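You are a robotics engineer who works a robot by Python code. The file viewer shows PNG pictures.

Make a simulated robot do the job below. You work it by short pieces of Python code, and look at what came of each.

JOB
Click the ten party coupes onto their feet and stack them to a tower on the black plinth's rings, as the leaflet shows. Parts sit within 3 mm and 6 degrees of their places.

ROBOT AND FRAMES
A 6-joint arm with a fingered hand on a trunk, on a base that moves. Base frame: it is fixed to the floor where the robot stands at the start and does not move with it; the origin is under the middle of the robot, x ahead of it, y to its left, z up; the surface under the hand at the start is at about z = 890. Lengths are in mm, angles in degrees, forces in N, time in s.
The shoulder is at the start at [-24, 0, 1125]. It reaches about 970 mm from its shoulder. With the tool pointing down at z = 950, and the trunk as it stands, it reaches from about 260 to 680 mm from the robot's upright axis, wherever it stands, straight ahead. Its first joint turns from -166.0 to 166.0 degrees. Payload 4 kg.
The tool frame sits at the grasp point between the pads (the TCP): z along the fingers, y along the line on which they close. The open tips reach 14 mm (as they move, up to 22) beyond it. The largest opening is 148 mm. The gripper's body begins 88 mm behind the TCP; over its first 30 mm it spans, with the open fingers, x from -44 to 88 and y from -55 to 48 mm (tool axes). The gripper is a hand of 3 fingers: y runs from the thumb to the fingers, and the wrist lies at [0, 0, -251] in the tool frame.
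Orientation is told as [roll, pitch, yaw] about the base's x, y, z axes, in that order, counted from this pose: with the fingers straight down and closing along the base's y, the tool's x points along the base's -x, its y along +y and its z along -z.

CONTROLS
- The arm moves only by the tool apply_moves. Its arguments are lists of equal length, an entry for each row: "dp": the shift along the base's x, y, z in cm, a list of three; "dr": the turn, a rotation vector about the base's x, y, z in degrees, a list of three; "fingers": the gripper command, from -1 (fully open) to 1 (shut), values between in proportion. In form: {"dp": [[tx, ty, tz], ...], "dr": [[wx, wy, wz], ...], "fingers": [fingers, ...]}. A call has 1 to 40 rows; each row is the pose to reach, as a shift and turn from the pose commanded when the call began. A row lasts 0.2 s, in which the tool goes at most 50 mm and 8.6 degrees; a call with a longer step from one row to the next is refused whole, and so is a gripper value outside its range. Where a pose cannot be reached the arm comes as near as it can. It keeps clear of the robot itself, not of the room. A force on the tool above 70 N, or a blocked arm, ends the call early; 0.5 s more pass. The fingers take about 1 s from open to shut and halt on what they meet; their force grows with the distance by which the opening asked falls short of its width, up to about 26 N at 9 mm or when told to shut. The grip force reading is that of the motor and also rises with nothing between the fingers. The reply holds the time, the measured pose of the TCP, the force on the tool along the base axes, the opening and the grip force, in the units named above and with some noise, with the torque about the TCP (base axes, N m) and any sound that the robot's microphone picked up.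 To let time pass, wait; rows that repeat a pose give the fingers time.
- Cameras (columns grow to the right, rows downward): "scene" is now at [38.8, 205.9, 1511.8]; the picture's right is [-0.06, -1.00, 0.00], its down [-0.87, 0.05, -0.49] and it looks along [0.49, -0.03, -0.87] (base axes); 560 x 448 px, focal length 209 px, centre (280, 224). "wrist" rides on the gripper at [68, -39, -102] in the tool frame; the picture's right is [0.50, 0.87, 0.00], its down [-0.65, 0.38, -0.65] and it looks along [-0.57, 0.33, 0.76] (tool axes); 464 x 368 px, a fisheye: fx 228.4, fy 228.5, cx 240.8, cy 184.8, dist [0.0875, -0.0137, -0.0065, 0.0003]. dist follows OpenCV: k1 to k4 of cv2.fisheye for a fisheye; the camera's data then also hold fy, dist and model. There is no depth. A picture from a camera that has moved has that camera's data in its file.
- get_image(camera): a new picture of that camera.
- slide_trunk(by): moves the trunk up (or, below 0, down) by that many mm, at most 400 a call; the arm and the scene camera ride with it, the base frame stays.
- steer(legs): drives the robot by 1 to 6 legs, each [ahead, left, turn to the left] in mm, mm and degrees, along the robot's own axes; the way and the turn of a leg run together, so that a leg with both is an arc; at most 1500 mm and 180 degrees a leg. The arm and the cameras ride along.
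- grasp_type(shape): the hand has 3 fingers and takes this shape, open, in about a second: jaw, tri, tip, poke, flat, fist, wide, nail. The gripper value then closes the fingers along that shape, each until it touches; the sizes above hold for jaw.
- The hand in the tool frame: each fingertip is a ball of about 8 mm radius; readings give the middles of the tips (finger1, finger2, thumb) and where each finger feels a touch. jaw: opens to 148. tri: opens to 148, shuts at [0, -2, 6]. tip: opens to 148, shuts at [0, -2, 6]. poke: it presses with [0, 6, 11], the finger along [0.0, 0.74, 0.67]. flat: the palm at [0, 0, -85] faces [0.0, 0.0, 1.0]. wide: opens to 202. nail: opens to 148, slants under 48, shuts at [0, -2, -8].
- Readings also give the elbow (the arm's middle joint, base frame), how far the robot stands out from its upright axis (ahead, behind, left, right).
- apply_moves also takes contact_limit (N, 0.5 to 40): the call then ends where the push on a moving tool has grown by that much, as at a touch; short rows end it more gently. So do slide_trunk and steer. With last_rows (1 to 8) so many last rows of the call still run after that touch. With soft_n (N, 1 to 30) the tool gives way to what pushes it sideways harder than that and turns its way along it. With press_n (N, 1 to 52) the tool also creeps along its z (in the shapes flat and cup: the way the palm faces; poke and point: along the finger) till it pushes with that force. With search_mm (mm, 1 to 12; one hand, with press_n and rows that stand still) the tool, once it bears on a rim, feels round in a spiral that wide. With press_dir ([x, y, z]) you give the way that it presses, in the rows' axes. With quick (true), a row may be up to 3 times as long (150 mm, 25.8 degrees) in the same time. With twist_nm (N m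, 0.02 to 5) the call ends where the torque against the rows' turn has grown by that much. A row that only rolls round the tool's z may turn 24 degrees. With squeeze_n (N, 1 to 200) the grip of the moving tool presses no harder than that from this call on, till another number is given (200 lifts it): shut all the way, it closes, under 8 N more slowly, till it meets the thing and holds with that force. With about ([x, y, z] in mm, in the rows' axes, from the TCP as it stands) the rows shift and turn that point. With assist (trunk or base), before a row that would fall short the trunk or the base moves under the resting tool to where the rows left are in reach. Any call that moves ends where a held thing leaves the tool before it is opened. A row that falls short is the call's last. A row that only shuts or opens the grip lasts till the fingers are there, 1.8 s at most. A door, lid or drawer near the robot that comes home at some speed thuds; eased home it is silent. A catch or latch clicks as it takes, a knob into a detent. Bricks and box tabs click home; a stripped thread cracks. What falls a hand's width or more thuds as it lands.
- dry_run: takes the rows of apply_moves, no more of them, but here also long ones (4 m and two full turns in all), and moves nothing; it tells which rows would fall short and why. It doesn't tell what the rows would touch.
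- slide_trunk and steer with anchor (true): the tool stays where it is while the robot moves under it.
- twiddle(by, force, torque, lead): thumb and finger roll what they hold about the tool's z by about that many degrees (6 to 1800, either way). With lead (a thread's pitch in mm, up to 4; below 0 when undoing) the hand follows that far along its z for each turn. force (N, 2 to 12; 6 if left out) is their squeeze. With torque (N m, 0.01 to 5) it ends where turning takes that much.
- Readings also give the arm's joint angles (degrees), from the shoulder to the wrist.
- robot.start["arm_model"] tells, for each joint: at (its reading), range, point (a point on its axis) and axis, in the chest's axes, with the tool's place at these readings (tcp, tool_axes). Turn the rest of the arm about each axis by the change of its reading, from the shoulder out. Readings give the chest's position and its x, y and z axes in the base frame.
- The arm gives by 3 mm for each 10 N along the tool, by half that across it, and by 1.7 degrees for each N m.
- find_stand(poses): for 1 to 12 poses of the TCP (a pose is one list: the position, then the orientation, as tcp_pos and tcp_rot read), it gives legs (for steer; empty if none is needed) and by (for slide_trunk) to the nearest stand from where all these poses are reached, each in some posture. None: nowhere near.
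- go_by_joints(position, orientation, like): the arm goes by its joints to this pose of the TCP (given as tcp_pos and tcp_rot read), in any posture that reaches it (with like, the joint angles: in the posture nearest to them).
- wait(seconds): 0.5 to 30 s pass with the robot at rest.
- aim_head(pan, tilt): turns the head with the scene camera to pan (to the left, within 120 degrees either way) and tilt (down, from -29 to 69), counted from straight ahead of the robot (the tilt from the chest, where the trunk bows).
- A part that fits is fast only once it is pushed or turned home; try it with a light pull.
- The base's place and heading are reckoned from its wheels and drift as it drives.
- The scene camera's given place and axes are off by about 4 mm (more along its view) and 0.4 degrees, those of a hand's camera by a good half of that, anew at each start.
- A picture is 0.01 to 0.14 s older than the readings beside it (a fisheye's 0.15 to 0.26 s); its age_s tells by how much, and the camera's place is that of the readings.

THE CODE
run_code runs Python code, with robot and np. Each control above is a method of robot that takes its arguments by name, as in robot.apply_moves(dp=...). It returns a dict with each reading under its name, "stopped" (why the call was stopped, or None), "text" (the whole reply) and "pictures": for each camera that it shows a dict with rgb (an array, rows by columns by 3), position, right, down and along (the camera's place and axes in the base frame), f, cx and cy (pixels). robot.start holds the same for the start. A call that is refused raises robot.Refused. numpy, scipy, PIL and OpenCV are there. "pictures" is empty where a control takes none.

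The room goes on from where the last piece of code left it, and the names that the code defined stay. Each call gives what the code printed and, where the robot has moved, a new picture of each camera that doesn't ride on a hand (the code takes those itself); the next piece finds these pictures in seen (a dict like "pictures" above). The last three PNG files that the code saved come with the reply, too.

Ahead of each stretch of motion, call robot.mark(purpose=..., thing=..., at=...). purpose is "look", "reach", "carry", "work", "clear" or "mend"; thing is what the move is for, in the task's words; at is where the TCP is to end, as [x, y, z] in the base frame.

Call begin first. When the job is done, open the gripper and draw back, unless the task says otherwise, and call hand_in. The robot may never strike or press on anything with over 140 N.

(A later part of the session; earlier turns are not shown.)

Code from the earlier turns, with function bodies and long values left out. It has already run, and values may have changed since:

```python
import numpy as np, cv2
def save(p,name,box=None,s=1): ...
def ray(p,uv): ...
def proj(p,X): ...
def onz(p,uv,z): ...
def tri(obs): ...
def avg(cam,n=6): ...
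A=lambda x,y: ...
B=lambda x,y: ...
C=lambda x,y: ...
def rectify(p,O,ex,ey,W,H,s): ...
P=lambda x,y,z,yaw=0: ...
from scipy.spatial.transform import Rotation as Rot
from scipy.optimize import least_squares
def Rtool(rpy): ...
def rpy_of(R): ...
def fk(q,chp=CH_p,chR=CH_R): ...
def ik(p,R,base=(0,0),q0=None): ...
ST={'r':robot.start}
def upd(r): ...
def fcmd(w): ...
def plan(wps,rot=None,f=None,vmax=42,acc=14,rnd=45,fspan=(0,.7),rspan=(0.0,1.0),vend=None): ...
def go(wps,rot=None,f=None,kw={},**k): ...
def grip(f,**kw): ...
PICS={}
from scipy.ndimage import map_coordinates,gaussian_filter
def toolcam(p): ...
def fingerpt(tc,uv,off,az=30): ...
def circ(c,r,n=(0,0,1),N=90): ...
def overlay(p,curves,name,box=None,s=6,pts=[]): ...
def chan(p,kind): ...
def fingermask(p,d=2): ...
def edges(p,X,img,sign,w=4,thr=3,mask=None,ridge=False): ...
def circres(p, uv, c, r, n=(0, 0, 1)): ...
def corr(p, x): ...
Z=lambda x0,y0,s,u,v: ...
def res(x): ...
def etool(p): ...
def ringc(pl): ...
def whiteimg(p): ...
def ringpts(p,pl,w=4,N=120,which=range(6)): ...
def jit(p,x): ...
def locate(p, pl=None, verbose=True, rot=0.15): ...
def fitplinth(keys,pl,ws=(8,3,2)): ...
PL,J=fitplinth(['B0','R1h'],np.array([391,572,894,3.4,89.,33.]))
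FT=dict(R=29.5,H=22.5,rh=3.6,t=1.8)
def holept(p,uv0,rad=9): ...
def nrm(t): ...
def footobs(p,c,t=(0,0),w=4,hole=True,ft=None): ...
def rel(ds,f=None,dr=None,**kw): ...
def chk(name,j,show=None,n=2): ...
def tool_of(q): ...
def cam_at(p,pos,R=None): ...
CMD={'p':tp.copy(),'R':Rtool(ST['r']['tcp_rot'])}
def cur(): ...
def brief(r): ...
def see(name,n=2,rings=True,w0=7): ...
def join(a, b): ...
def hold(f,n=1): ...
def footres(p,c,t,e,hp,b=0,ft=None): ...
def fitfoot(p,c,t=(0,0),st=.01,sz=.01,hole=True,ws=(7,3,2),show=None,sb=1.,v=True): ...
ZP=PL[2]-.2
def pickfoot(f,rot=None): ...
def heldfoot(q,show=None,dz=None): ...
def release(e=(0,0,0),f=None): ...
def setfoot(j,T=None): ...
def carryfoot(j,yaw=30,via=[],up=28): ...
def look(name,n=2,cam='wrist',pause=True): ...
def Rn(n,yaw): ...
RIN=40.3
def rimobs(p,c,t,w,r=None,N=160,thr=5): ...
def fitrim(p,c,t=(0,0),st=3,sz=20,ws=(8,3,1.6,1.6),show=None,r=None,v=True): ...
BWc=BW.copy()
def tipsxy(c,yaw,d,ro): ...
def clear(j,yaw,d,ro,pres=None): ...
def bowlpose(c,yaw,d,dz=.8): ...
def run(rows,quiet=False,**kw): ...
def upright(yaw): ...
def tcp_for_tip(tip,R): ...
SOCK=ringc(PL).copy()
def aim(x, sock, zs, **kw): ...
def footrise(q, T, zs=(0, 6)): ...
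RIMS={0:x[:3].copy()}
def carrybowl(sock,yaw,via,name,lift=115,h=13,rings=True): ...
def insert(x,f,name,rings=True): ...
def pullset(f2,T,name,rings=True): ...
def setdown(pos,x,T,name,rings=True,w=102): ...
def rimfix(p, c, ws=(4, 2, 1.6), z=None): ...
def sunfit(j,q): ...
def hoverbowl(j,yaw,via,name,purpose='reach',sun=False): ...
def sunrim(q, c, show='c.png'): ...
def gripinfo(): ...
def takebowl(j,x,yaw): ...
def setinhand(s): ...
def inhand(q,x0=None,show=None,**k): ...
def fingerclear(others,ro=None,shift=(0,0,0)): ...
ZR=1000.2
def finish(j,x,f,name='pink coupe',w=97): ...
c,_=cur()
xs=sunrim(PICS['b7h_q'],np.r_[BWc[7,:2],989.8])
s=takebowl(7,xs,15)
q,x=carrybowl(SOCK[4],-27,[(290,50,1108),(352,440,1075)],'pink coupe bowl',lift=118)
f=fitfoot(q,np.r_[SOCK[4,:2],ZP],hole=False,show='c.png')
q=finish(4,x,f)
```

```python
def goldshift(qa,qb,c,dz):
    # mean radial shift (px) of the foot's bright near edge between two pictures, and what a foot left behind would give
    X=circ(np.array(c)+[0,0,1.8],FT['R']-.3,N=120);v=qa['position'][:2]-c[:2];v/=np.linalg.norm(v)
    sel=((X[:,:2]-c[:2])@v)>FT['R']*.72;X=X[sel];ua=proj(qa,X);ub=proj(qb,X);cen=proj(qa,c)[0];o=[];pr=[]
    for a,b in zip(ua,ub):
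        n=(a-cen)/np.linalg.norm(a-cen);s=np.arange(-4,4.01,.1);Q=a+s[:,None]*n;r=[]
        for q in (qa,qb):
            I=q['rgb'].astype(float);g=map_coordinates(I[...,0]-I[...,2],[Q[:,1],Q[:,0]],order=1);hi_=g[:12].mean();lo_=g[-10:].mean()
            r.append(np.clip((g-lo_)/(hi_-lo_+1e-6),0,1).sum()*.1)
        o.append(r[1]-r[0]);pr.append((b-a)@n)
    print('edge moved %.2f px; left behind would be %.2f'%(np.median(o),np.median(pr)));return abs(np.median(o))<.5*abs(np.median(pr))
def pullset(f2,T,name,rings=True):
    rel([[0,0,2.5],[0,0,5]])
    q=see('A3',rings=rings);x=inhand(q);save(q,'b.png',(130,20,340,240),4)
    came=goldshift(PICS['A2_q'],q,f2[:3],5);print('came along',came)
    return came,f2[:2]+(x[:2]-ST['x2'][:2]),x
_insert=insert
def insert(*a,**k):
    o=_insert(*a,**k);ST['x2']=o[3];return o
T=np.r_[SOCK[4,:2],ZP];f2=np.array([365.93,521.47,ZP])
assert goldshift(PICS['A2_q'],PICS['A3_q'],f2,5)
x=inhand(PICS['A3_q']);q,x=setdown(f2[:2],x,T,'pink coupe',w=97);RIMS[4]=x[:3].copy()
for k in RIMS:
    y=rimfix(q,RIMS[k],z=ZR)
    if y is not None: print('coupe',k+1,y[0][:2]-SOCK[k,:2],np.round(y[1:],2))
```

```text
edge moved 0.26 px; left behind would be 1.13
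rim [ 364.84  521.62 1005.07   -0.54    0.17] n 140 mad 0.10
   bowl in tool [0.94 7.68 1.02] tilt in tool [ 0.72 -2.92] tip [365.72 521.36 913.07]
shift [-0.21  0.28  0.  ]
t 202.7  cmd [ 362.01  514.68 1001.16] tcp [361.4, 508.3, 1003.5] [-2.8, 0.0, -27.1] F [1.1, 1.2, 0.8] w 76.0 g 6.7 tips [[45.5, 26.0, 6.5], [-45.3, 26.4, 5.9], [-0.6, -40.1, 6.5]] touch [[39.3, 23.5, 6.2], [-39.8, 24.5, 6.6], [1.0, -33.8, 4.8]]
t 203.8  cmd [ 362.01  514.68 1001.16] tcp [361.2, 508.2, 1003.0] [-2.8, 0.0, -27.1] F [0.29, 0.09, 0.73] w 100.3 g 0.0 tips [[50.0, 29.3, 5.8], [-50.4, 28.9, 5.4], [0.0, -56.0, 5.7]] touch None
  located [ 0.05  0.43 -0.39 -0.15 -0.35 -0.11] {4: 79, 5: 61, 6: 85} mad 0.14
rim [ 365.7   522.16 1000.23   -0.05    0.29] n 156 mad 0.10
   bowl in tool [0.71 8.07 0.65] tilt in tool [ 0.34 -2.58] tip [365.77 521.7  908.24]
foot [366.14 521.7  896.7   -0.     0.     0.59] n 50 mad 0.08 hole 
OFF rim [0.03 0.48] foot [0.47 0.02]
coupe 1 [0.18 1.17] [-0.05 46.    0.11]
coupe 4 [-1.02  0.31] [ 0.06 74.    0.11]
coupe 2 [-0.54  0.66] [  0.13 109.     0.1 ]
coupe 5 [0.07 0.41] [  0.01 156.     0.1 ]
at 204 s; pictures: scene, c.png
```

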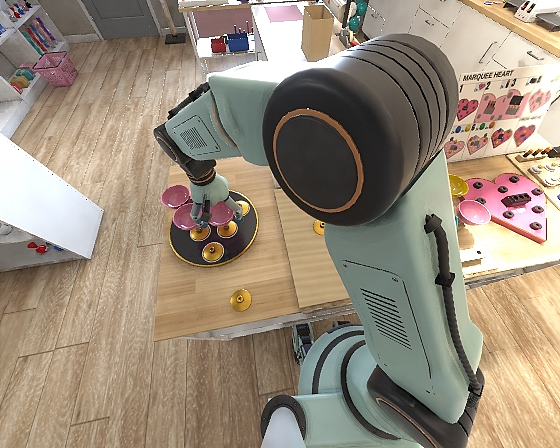

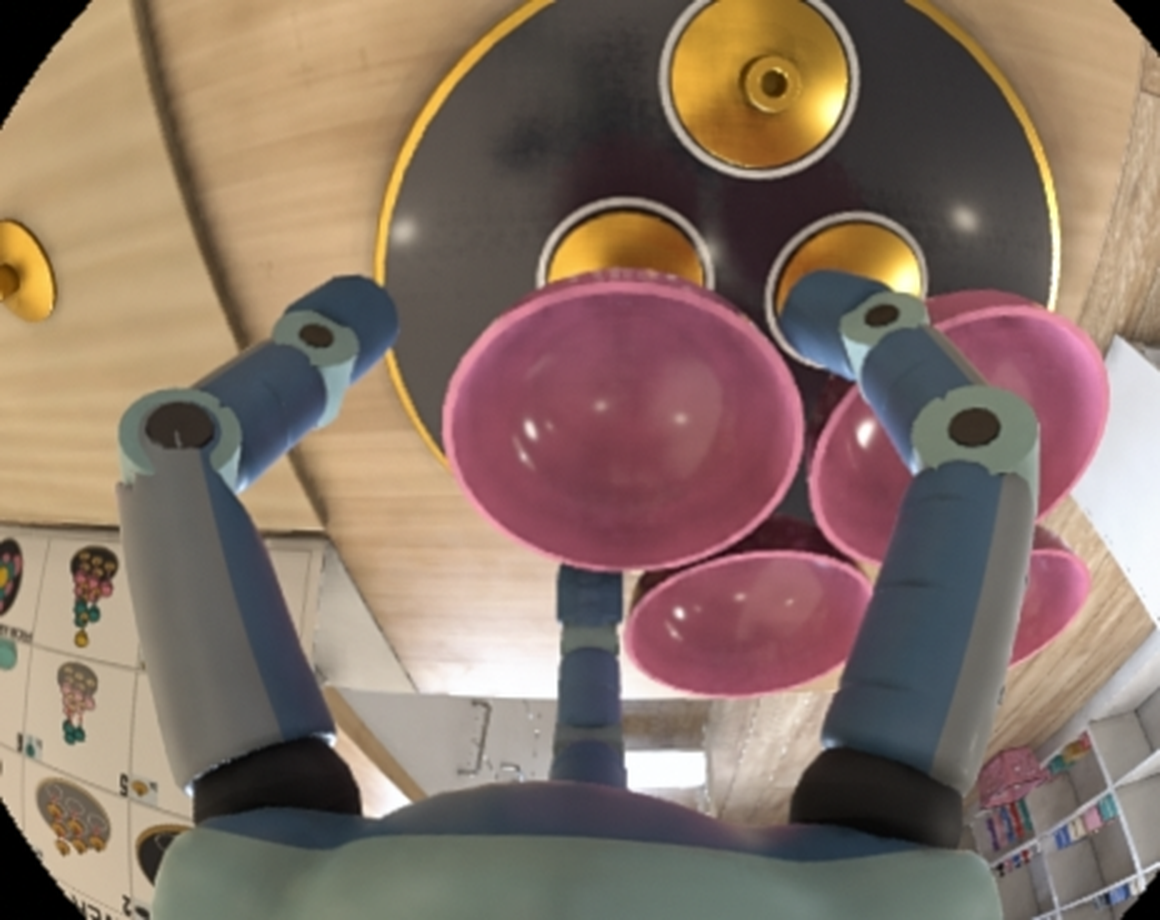

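```python
c,_=cur()
print(clear(5,18,11,62))
xb=hoverbowl(5,18,[c+[0,0,50],(350,200,1060),(335,-130,1050)],'pink coupe bowl',sun=True)
xs=sunrim(PICS['b5h_q'],np.r_[BWc[5,:2],990.])
```

```text
20.01947560075213
t 209.4  cmd [ 327.13 -237.13 1018.5 ] tcp [325.5, -243.0, 1020.1] [-0.3, 0.0, 17.8] F [0.0, 0.1, -0.5] w 106.6 g 0.1 tips [[52.5, 29.6, 5.6], [-52.4, 30.0, 6.4], [-0.9, -60.9, 5.6]] touch None
rim [ 324.32 -228.16  990.23    0.22    0.39] n 137 mad 0.10
expected [ 323.73 -226.67  990.7 ]
sunrim [ 324.37 -228.13  990.07] 90 0.10197070340034148
at 210 s; pictures: scene, b.png, a.png, c.png
```

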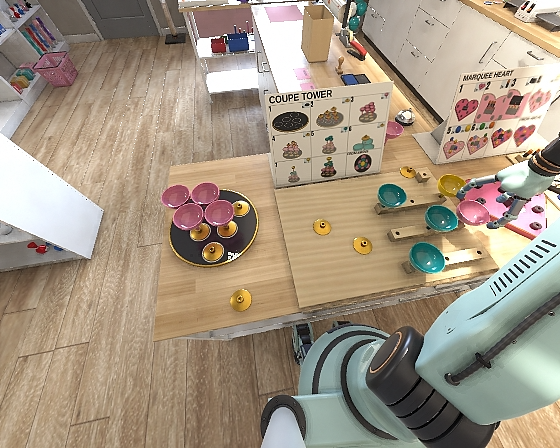

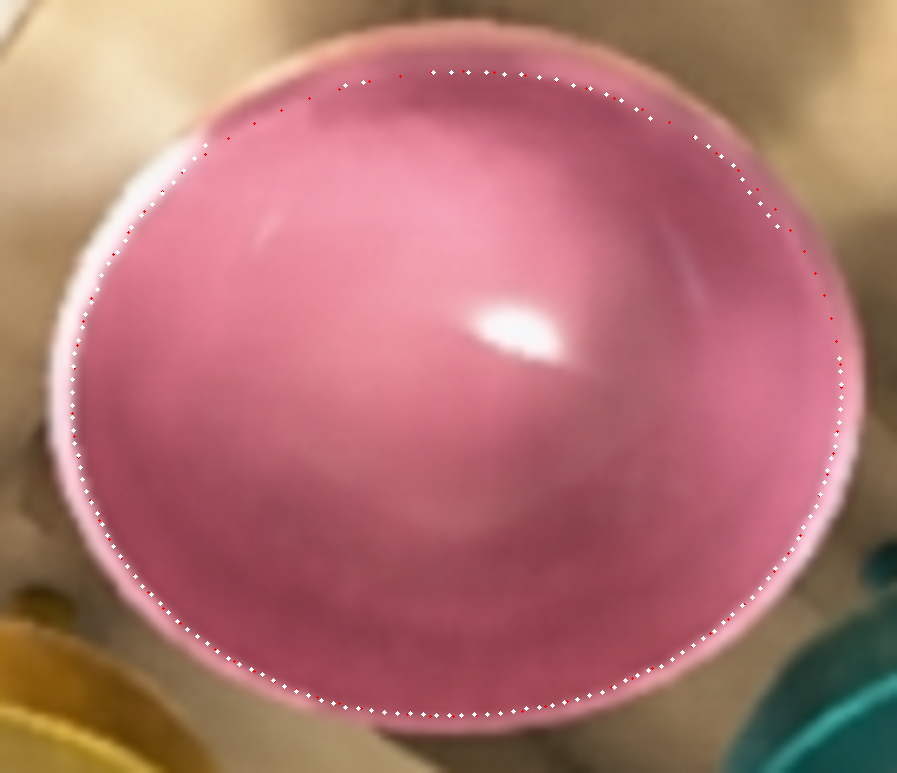

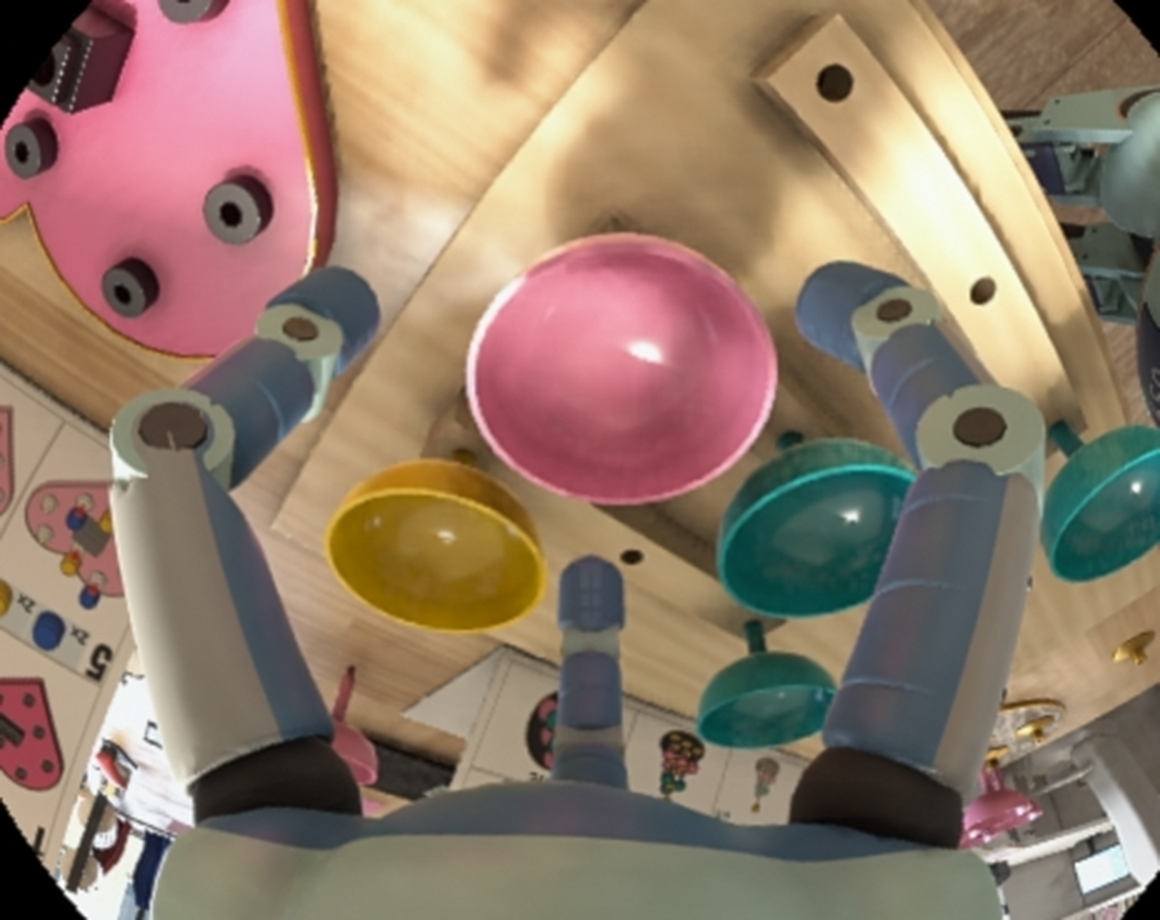

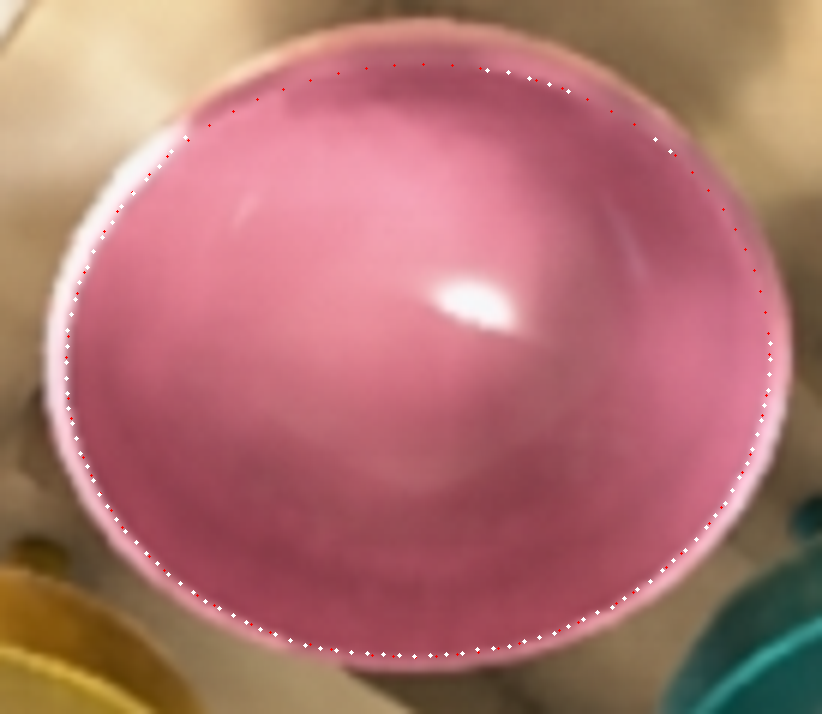

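```python
def plinthobs(q,c,r,w):
    I=q['rgb'].astype(float);img=I[...,0]-I[...,2];X=circ(c,r,N=240)
    e,ids=edges(q,X,img,1,w=w,thr=14)
    if not len(e): return e
    cen=proj(q,circ(c,r-5,N=240))[ids];out=proj(q,circ(c,r+1.8,N=240))[ids]-proj(q,X)[ids]+e
    def smp(U): U=np.clip(np.round(U).astype(int),0,[463,367]);return I[U[:,1],U[:,0]]
    a=smp(cen);b=smp(out)
    ok=(np.abs(a[:,0]-a[:,2])<22)&(a.mean(1)<135)&(b[:,0]-b[:,2]>45)&(b[:,1]>b[:,2]+25)&(e[:,1]<312)
    return e[ok]
for k in ['F4h_q','F2h_q','R2d_q','R5h_q']:
    qq=PICS[k];y=np.array([PL[0],PL[1],143.])
    for w in (9,3,2):
        e=plinthobs(qq,np.r_[y[:2],PL[2]],y[2],w)
        s=least_squares(lambda y:circres(qq,e,np.r_[y[:2],PL[2]],y[2])/.3,y,loss='cauchy');y=s.x
    print(k,y-[PL[0],PL[1],0],len(e),np.median(abs(s.fun))*.3)
```

```text
F4h_q [ -0.43  -0.08 143.46] 138 0.10164221785687912
F2h_q [ -0.01  -0.35 143.59] 126 0.09757477920628811
R2d_q [ -0.16  -0.51 143.57] 89 0.10062525448168004
R5h_q [ -0.19  -0.22 143.36] 120 0.19564167900968332
at 210 s; pictures: none, as the robot has not moved
```

```python
PC=np.array([PL[0]-.2,PL[1]-.25,PL[2]]);PR=143.5
LM={}   # settled rims used as landmarks
def loc(q,w0=7,rims=None,rings=True,srot=.15):
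    x=np.zeros(6);C6=ringc(PL);rims=rims or {}
    for w in [w0,3,2]:
        qq=jit(q,x);rp=ringpts(qq,PL,w) if rings else {};pe=plinthobs(qq,PC,PR,w)
        re={k:rimobs(qq,c,(0,0),w) for k,c in rims.items()};re={k:e for k,e in re.items() if len(e)>15}
        if sum(len(e) for e in rp.values())+len(pe)+sum(len(e) for e in re.values())<40: print('  no landmarks');return q
        def res(x):
            qq=jit(q,x);o=[circres(qq,e,C6[j],PL[5])/.5 for j,e in rp.items()]+[circres(qq,e,rims[k],RIN)/.5 for k,e in re.items()]
            if len(pe): o.append(circres(qq,pe,PC,PR)/.6)
            return np.concatenate(o+[x[:3]/2,x[3:]/srot])
        s=least_squares(res,x,loss='soft_l1' if w==w0 else 'cauchy');x=s.x
    print('  located',x,{j+1:len(e) for j,e in rp.items()},'edge',len(pe),{k:len(e) for k,e in re.items()},'mad %.2f'%(np.median(abs(s.fun))*.5))
    return jit(q,x)
def see(name,n=2,rings=True,w0=7):
    p=look(name,n);q=cam_at(p,CMD['p'])
    if rings:
        q=loc(q,w0,LM);CMD['p']=tool_of(q)[0]
    PICS[name+'_q']=q;return q
s=takebowl(5,xs,18);setinhand(s)
q,x=carrybowl(SOCK[2],33,[(380,60,1108),(445,410,1075)],'pink coupe bowl',lift=118)
f=fitfoot(q,np.r_[SOCK[2,:2],ZP],hole=False,show='c.png');print(SOCK[2]);gripinfo()
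print(fingerclear([RIMS[1],RIMS[4]]),fingerclear([RIMS[1],RIMS[4]],57))
```

```text
t 211.1  cmd [ 327.77 -238.59  990.87] tcp [327.4, -244.8, 993.1] [-0.3, 0.0, 17.8] F [-0.3, -0.3, -0.3] w 106.6 g 0.0 tips [[52.5, 29.6, 5.6], [-52.4, 30.0, 6.4], [-0.9, -60.9, 5.6]] touch None
t 213.8  cmd [ 327.77 -238.59  990.87] tcp [325.3, -244.3, 992.9] [-0.2, 0.1, 17.8] F [-0.27, 1.32, 0.06] w 77.0 g 10.9 tips [[45.1, 24.0, 6.4], [-45.4, 24.1, 6.0], [0.4, -40.9, 5.1]] touch [[39.8, 21.7, 5.9], [-41.0, 20.2, 5.7], [-0.3, -35.2, 4.3]]
tips circle [-0.17  7.34 48.24] ok True
t 219.5  cmd [ 448.44  475.26 1022.99] tcp [447.0, 468.8, 1025.4] [-2.4, 0.2, 32.7] F [0.6, 0.4, 0.1] w 76.6 g 10.7 tips [[44.2, 23.5, 6.2], [-45.4, 24.1, 6.0], [-0.4, -41.7, 5.5]] touch [[39.2, 21.2, 5.6], [-40.6, 21.6, 6.1], [0.2, -37.0, 4.9]]
  located [-1.57  0.94  1.47 -0.25  0.05 -0.11] {3: 64, 5: 71, 6: 60} edge 100 {} mad 0.13
rim [ 444.36  479.13 1022.87    0.16   -0.79] n 111 mad 0.10
   bowl in tool [0.26 4.34 1.09] tilt in tool [ 0.2  -3.03] tip [444.11 480.4  930.88]
foot [444.48 481.47 896.7    0.    -0.     0.65] n 41 mad 0.05 hole 
[444.59 481.5  917.7 ]
tips circle [-0.72  6.37 48.07] ok True
[17.6, 18.0] [13.4, 13.4]
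at 220 s; pictures: scene, b.png, a.png, c.png
```

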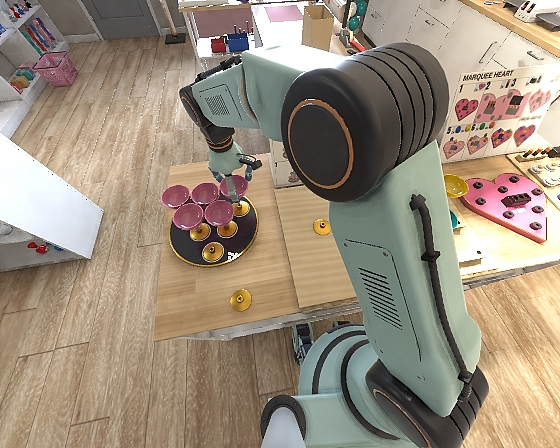

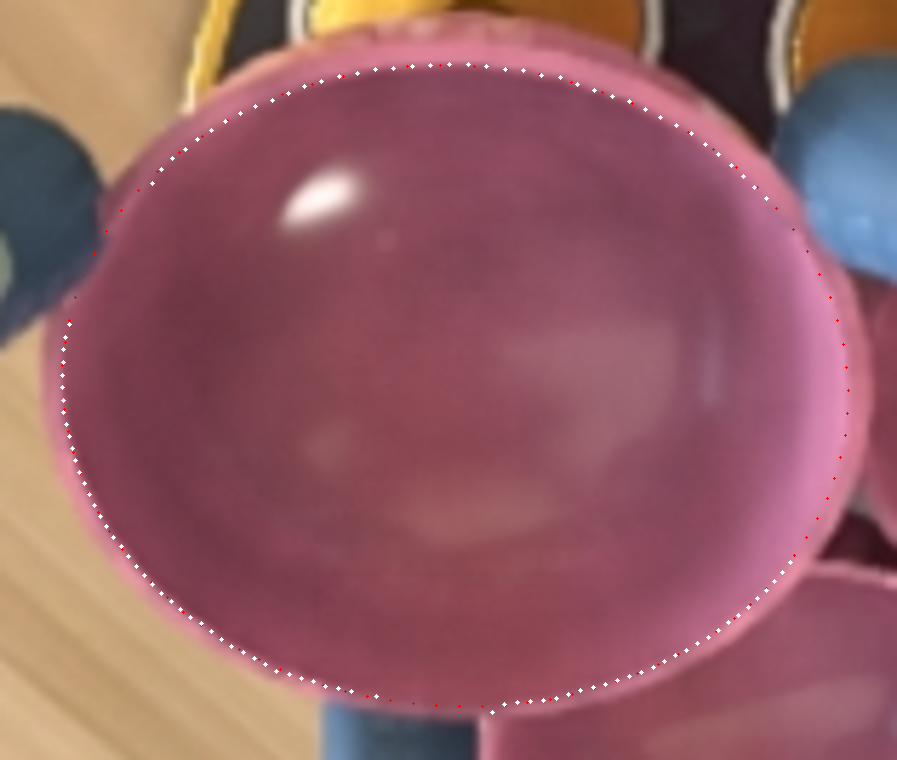

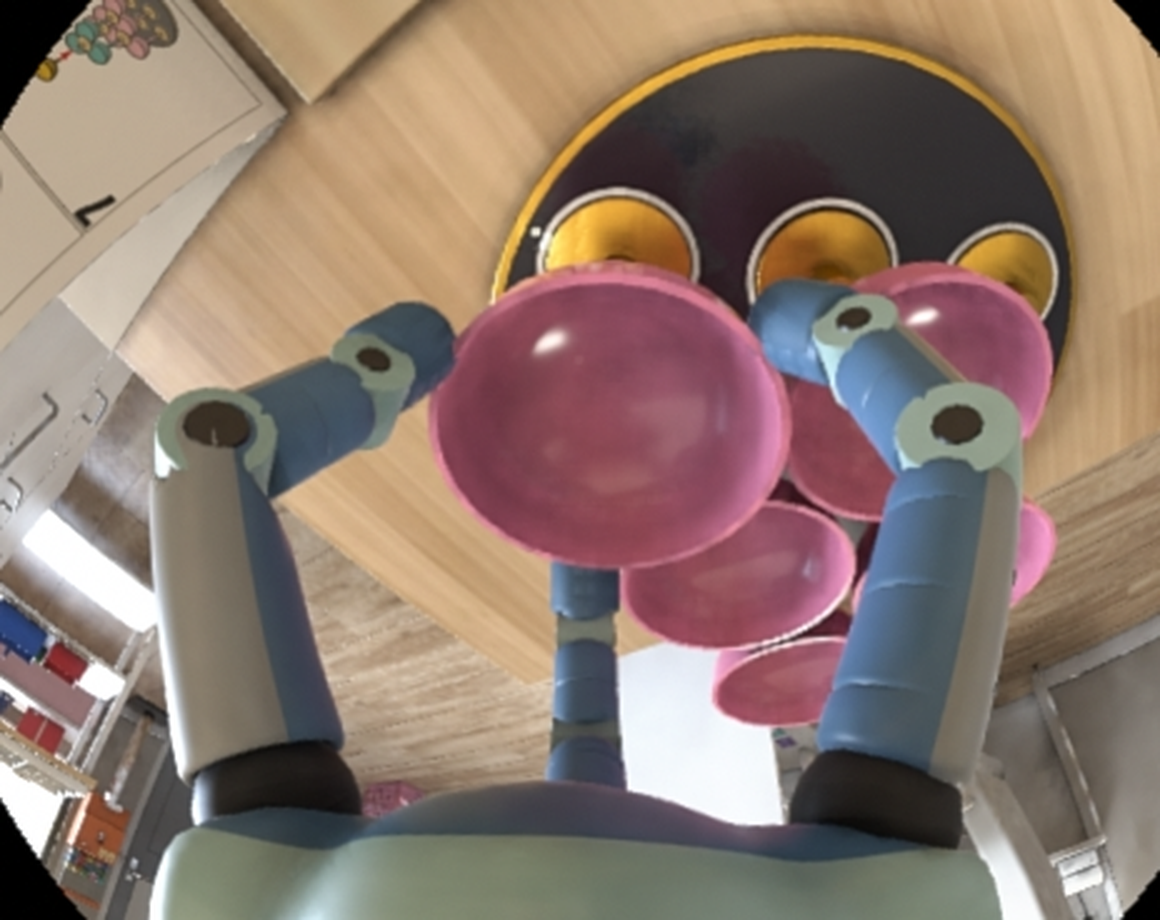

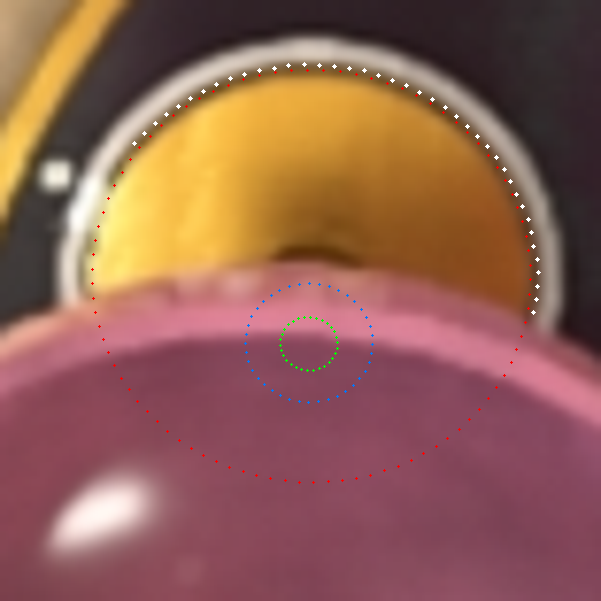

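```python
q=finish(2,x,f,w=92)
```

```text
t 222.5 STOP stopped in row 9: the force on the tool changed by as much as was aske cmd [ 447.03  478.03 1002.03] tcp [446.5, 471.6, 1003.4] [-3.1, 0.1, 32.8] F [0.6, -0.5, 0.0] w 76.6 g 11.5 tips [[44.0, 22.9, 6.4], [-45.4, 24.1, 6.0], [-0.4, -41.7, 5.5]] touch [[39.1, 21.6, 5.8], [-40.2, 21.5, 5.9], [-0.1, -36.7, 4.8]]
   !! heard: snap
  located [-0.94  0.03 -0.07 -0.07 -0.12 -0.06] {1: 6, 3: 58, 5: 60, 6: 59} edge 95 {} mad 0.09
rim [ 443.77  481.11 1000.59   -0.5    -0.3 ] n 110 mad 0.09
   bowl in tool [0.43 4.19 1.16] tilt in tool [ 0.77 -3.01] tip [444.57 481.59 908.59]
foot [444.7  481.94 896.7    0.     0.     0.8 ] n 44 mad 0.05 hole 
snap True depth 9.1
t 223.9  cmd [ 446.39  477.89 1006.96] tcp [446.1, 471.7, 1007.2] [-3.1, 0.1, 32.8] F [1.5, 1.1, -0.4] w 77.1 g 10.8 tips [[44.0, 22.9, 6.4], [-45.4, 24.1, 6.0], [-0.4, -41.7, 5.5]] touch [[38.9, 20.8, 5.4], [-40.1, 20.8, 6.2], [0.3, -37.4, 4.9]]
  located [-0.27  0.95  0.39 -0.27  0.   -0.21] {3: 47, 5: 60, 6: 59} edge 96 {} mad 0.09
rim [ 443.74  481.44 1005.77   -0.6    -0.08] n 111 mad 0.10
   bowl in tool [0.42 4.22 1.04] tilt in tool [ 0.75 -2.77] tip [444.7  481.58 913.78]
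edge moved 0.30 px; left behind would be 1.16
came along True
shift [-0.16 -0.43  0.  ]
t 225.6  cmd [ 446.2   477.75 1001.74] tcp [448.0, 470.7, 1003.1] [-3.1, 0.1, 32.8] F [0.9, 0.9, 1.0] w 78.5 g 5.4 tips [[44.0, 23.8, 6.5], [-45.4, 24.1, 6.0], [-0.2, -42.9, 5.1]] touch [[39.3, 20.6, 5.6], [-41.4, 20.4, 6.0], [-0.2, -36.9, 5.0]]
t 227.0  cmd [ 446.2   477.75 1001.74] tcp [447.9, 470.7, 1003.1] [-3.1, 0.1, 32.8] F [0.09, -0.06, -0.13] w 93.2 g 0.0 tips [[46.8, 27.0, 5.9], [-48.9, 26.9, 6.3], [0.0, -54.4, 5.6]] touch None
  located [ 0.34  0.98  0.82 -0.47 -0.02 -0.08] {3: 57, 5: 71, 6: 59} edge 94 {} mad 0.12
rim [ 444.79  481.06 1000.35   -0.13    0.59] n 128 mad 0.10
   bowl in tool [-0.19  3.83  1.46] tilt in tool [-0.02 -2.46] tip [445.   480.1  908.36]
foot [444.78 481.3  896.7    0.     0.     0.73] n 43 mad 0.05 hole 
OFF rim [ 0.2  -0.45] foot [ 0.19 -0.2 ]
coupe 1 [2.18 1.37] [ 0.  34.   0.1]
coupe 2 [-0.49 -0.01] [ -1.05 103.     0.19]
coupe 5 [0.85 1.05] [-0.1 72.   0.1]
coupe 3 [ 0.4 -0.5] [ -0.1  129.     0.11]
at 227 s; pictures: scene, a.png, b.png, c.png
```

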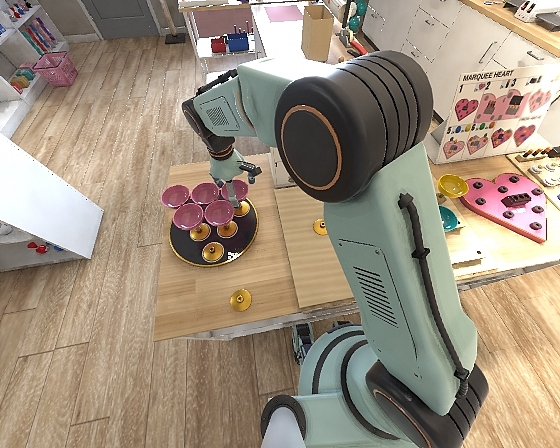

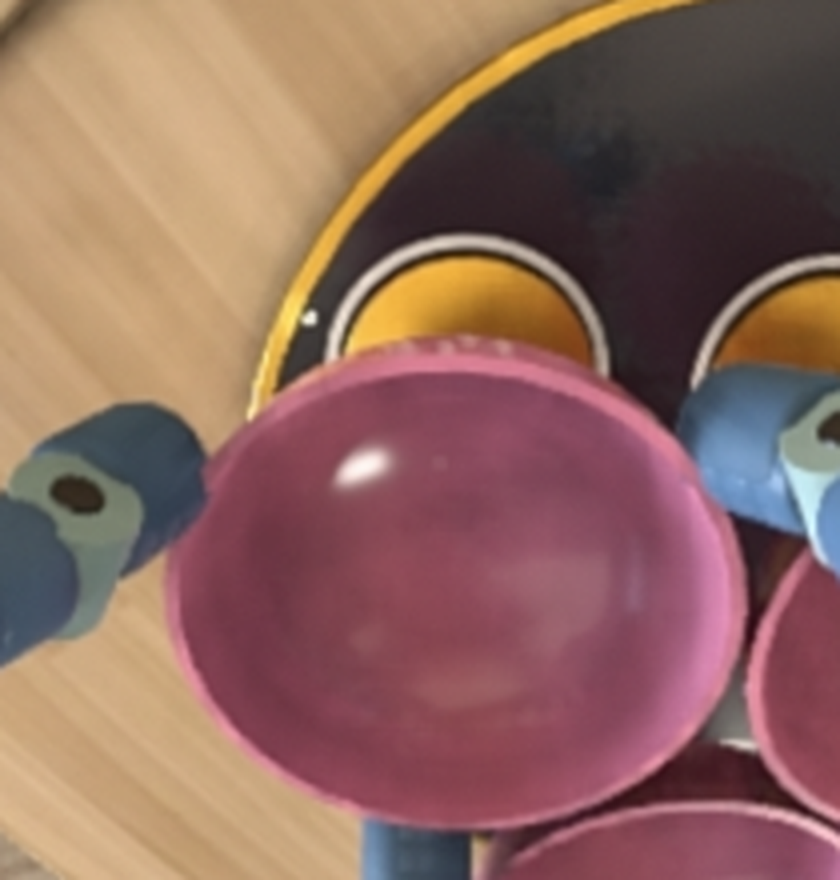

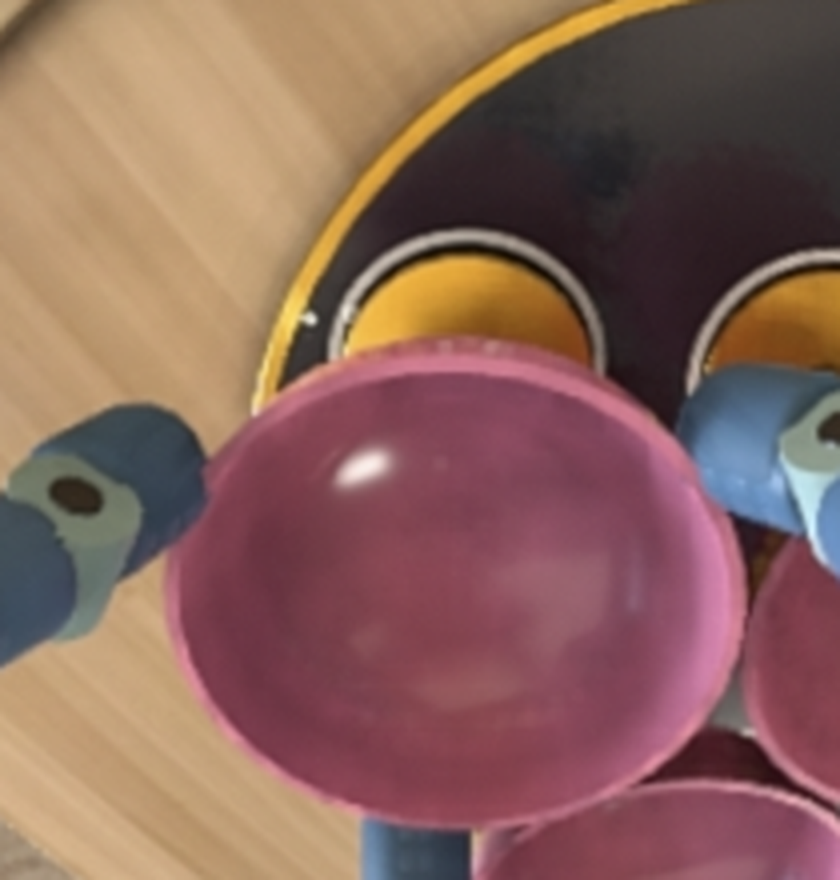

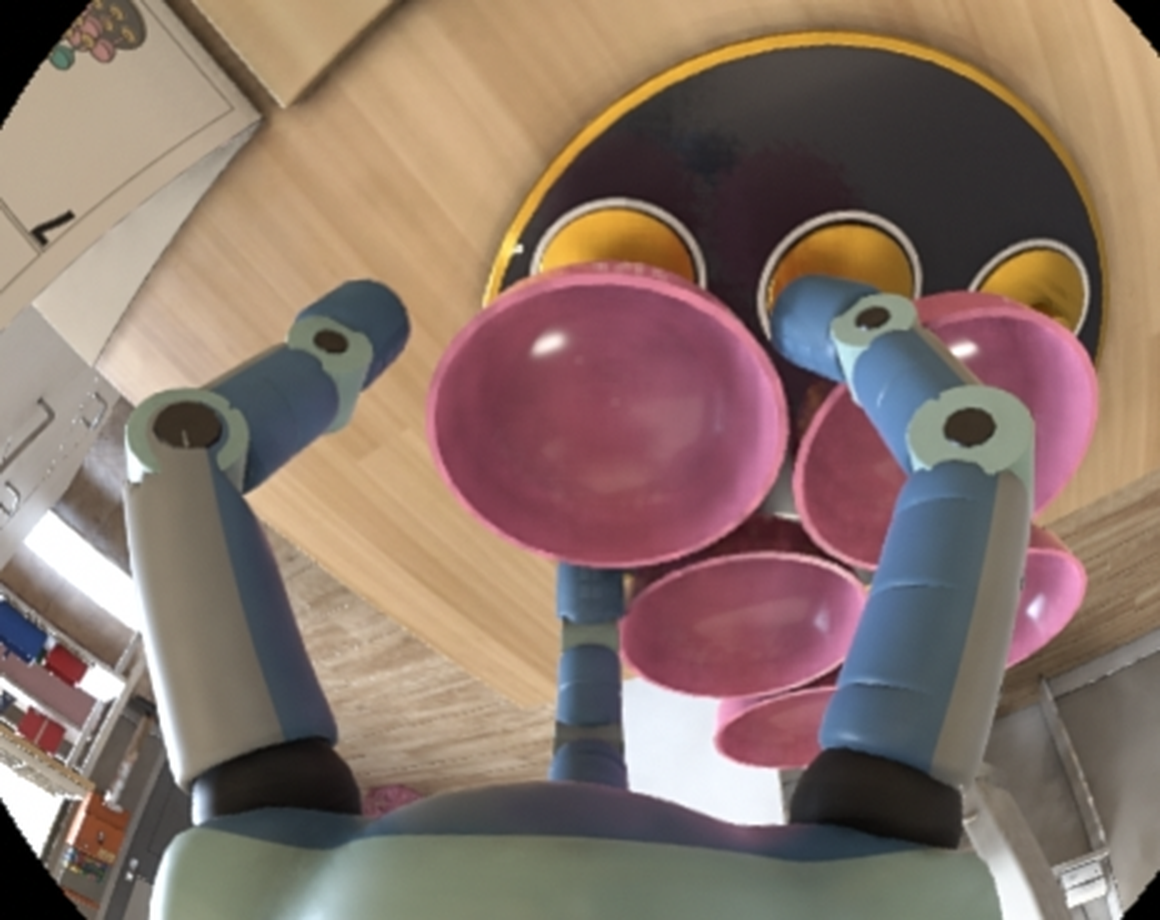

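```python
qq=PICS['P1h_q']
for k in ['P1h_q','P1d_q']: pass
y=fitrim(qq,np.array([728,-122,980.]),st=.01,ws=(3,2,1.5),sz=3)
ob=[(PICS['P1h_q'],C(181,661)),(PICS['b5h_q'],(351/2.5-.5,668/2.5-.5))]
print(tri(ob),[onz(a,u,888.7) for a,u in ob])
qb=PICS['b1h_q'];print('leaflet corner',onz(qb,(697/2.5,533/2.5),889), 'F10',fitfoot(qb,np.array([571,-170,898.7]),sz=.3,sb=.1,hole=True))
LONE=np.array([728,-122.,980.7])
U2=np.array([-.866,.5,0])
def pinchpose(c,az,tilt,depth=12,rw=38.8):
    a=np.radians(az);h=np.array([np.cos(a),np.sin(a),0]);n=-np.sin(np.radians(tilt))*h+[0,0,np.cos(np.radians(tilt))]
    R=Rn(n,az-30);w=np.array(c)-rw*h-[0,0,depth]
    return w-R@(U2*1.9+[0,0,6]),R
def bodypts(t,R):
    P=[[0,0,14]]+[[60*np.cos(a),60*np.sin(a),z] for a in np.radians([30,150,270]) for z in (-45,-70)]+[[52*np.cos(a),52*np.sin(a),z] for a in np.linspace(0,6.28,16) for z in (-90,-130,-190,-250)]+[[88,-50,-100],[80,-20,-110],[55,-65,-110]]
    return np.array(P)@R.T+t
def leafdist(P):
    # wedge: front face, top edge, right side wall
    a=np.array([582,-64,889.]);b=np.array([729,-45,1156.]);c=np.array([770,-42,889.])
    g=np.array([a+(b-a)*u+(c-a)*v for u in np.linspace(0,1,40) for v in np.linspace(0,1-u,25)]+[a+(b-a)*u+np.array([-.117,.993,0])*s for u in np.linspace(0,1,40) for s in range(0,420,10)])
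    return min(np.linalg.norm(g-p,axis=1).min() for p in P)
c,Rc=cur()
for az,tilt in [(8,28),(12,28),(12,31),(16,32),(20,34)]:
    t,R=pinchpose(LONE,az,tilt);rv=np.degrees(Rot.from_matrix(R@Rc.T).as_rotvec())
    txt=robot.dry_run(dp=[list((np.array([450,200,1070])-c)/10),list((t+[0,0,25]-c)/10),list((t-c)/10)],dr=[list(rv*.5),list(rv),list(rv)],fingers=[0,0,0])['text']
    print(az,tilt,t,round(leafdist(bodypts(t,R)),1),ik(t,R,(-19.5,156)),txt[:110])
```

```text
rim [ 738.   -122.39  977.46    0.     -0.  ] n 81 mad 0.09
(array([ 729.32, -122.01,  887.26]), [array([-0.4,  0.6]), array([ 0.3, -0.6])]) [array([[ 723.03, -121.48,  888.7 ]]), array([[ 729.99, -122.06,  888.7 ]])]
foot [ 567.16 -169.43  898.67    0.     -0.     -0.05] n 57 mad 0.21 hole [ 0.05 -0.27]
leaflet corner [[584.42 -60.03 889.  ]] F10 [ 567.16 -169.43  898.67    0.     -0.     -0.05]
8 28 [ 685.13 -128.03  973.11] 28.5 (array([  27.,   54.,   49.,   25.,   49., -107.]), np.float64(0.0)) every row is in reach
fingertips at the last pose, as now bent (base frame): [[658.0, -91.0, 956.0], [736.0, -
12 28 [ 685.65 -131.    973.11] 35.6 (array([  27.,   56.,   46.,   26.,   52., -111.]), np.float64(0.0)) every row is in reach
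fingertips at the last pose, as now bent (base frame): [[656.0, -96.0, 956.0], [736.0, -
12 31 [ 685.43 -131.05  972.86] 35.9 (array([  28.,   54.,   51.,   31.,   48., -116.]), np.float64(0.0)) every row is in reach
fingertips at the last pose, as now bent (base frame): [[656.0, -96.0, 955.0], [734.0, -
16 32 [ 686.1  -134.02  972.78] 43.0 (array([  29.,   55.,   48.,   34.,   50., -121.]), np.float64(0.0)) every row is in reach
fingertips at the last pose, as now bent (base frame): [[654.0, -101.0, 954.0], [734.0, 
20 34 [ 686.91 -136.96  972.61] 50.4 (array([  30.,   57.,   46.,   37.,   53., -128.]), np.float64(0.0)) every row is in reach
fingertips at the last pose, as now bent (base frame): [[653.0, -106.0, 953.0], [733.0,
at 227 s; pictures: scene
```

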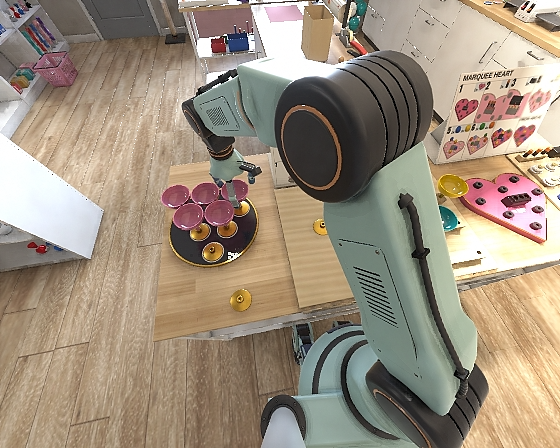

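```python
LONE=np.array([729.5,-122.,980.])
t,R=pinchpose(LONE,10,26);pre=t-55*R[:,2]
robot.mark(purpose='reach',thing='lone pink coupe bowl',at=t.tolist())
c,_=cur()
rows=plan([c+[0,0,55],(450,200,1075),(500,-90,1075),pre+[-25,-5,25],pre],R,fcmd(38),rnd=60,vmax=40,acc=10,rspan=(.08,.8),fspan=(.15,.5))
P=[leafdist(bodypts(c+10*np.array(d),Rot.from_rotvec(np.radians(r_)).as_matrix()@CMD['R'])) for d,r_ in zip(rows['dp'],rows['dr'])];print(np.round(P))
assert min(P)>25
run(rows)
q=see('L1',rings=False);save(q,'a.png',None,3);x=fitrim(q,LONE,show='b.png',st=.3)
```

```text
[152. 159. 163. 159. 158. 152. 156. 160. 164. 166. 166. 164. 162. 160. 157. 155. 142. 120.  97.  84.  81.  79.  69.  65.]
t 232.7  cmd [ 663.27 -133.68 1021.99] tcp [662.9, -140.7, 1023.2] [13.6, -22.0, -22.8] F [0.6, 0.4, 0.1] w 39.5 g 0.0 tips [[24.2, 14.8, 5.4], [-23.3, 13.2, 5.5], [0.3, -27.3, 5.3]] touch None
rim [ 727.15 -119.45  981.02    0.68    0.34] n 68 mad 0.10
at 233 s; pictures: scene, a.png, b.png
```

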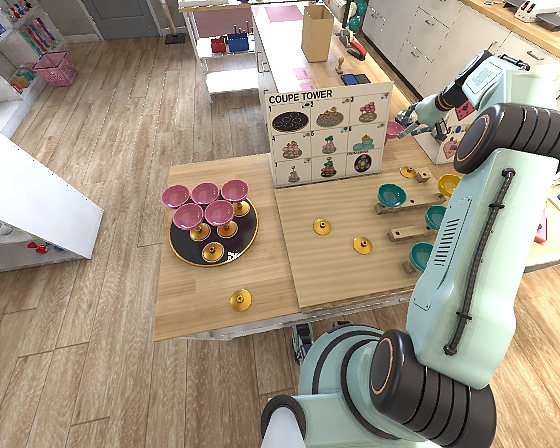

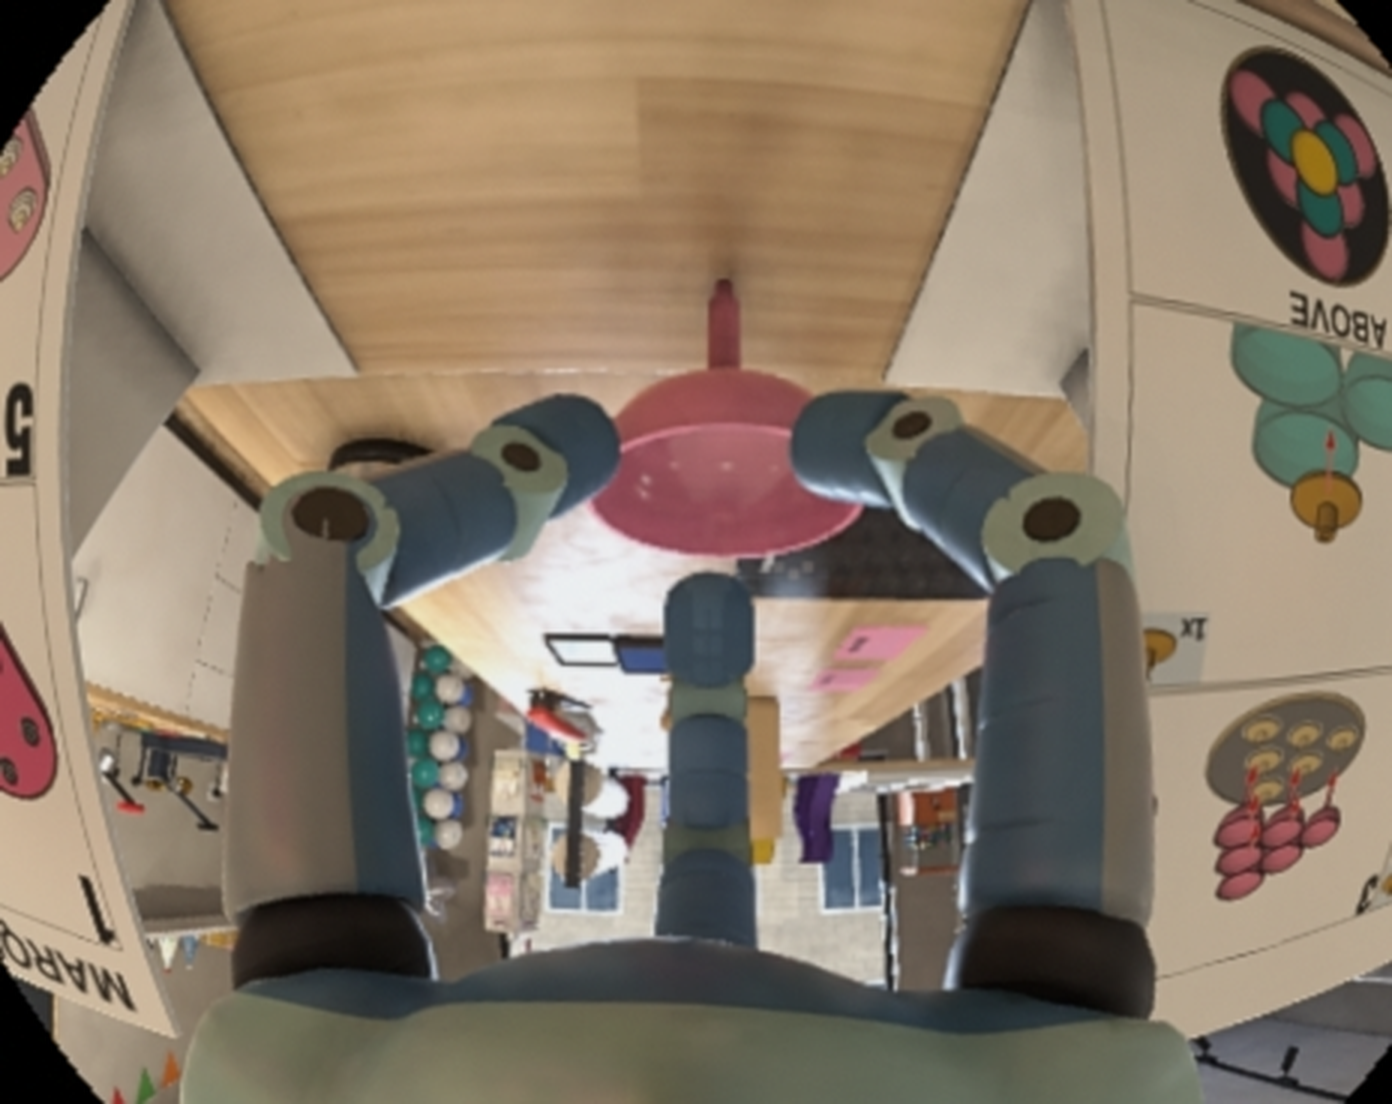

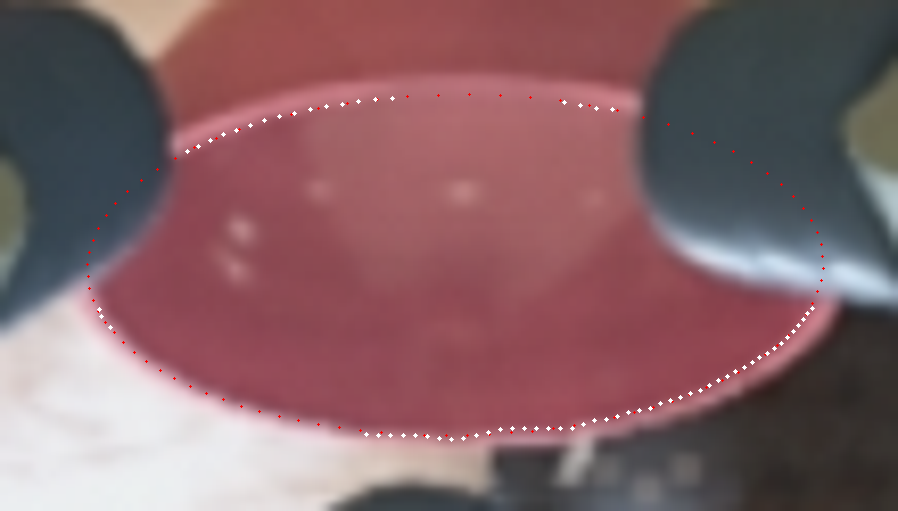

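```python
x=fitrim(q,LONE,st=.01)
print('tip edge seen',C(724,279),'predicted',proj(q,x[:3]+[-3,-.5,-92])[0])
t,R=pinchpose(x[:3],10,26)
go([t-30*R[:,2],t-14*R[:,2]],R,vmax=14,acc=8,rnd=8)
q=see('L2',rings=False);save(q,'a.png',(130,60,350,260),5);x2=fitrim(q,x[:3],show='b.png',st=.01)
print('tip predicted',proj(q,x2[:3]+[-3,-.5,-92])[0])
t2,R=pinchpose(x2[:3],10,26);print(t,t2)
```

```text
rim [ 729.96 -119.16  979.59    0.      0.  ] n 72 mad 0.12
tip edge seen (240.83333333333334, 92.5) predicted [240.05  93.21]
t 234.5  cmd [ 681.43 -127.72  984.73] tcp [682.5, -134.5, 984.6] [13.6, -22.0, -22.8] F [0.3, -0.3, -0.2] w 39.5 g 0.1 tips [[24.2, 14.8, 5.4], [-23.3, 13.2, 5.5], [0.3, -27.3, 5.3]] touch None
rim [ 729.26 -118.08  980.38    0.      0.  ] n 77 mad 0.16
tip predicted [238.43 106.53]
[ 687.48 -126.65  972.15] [ 686.78 -125.57  972.94]
at 235 s; pictures: scene, a.png, b.png
```

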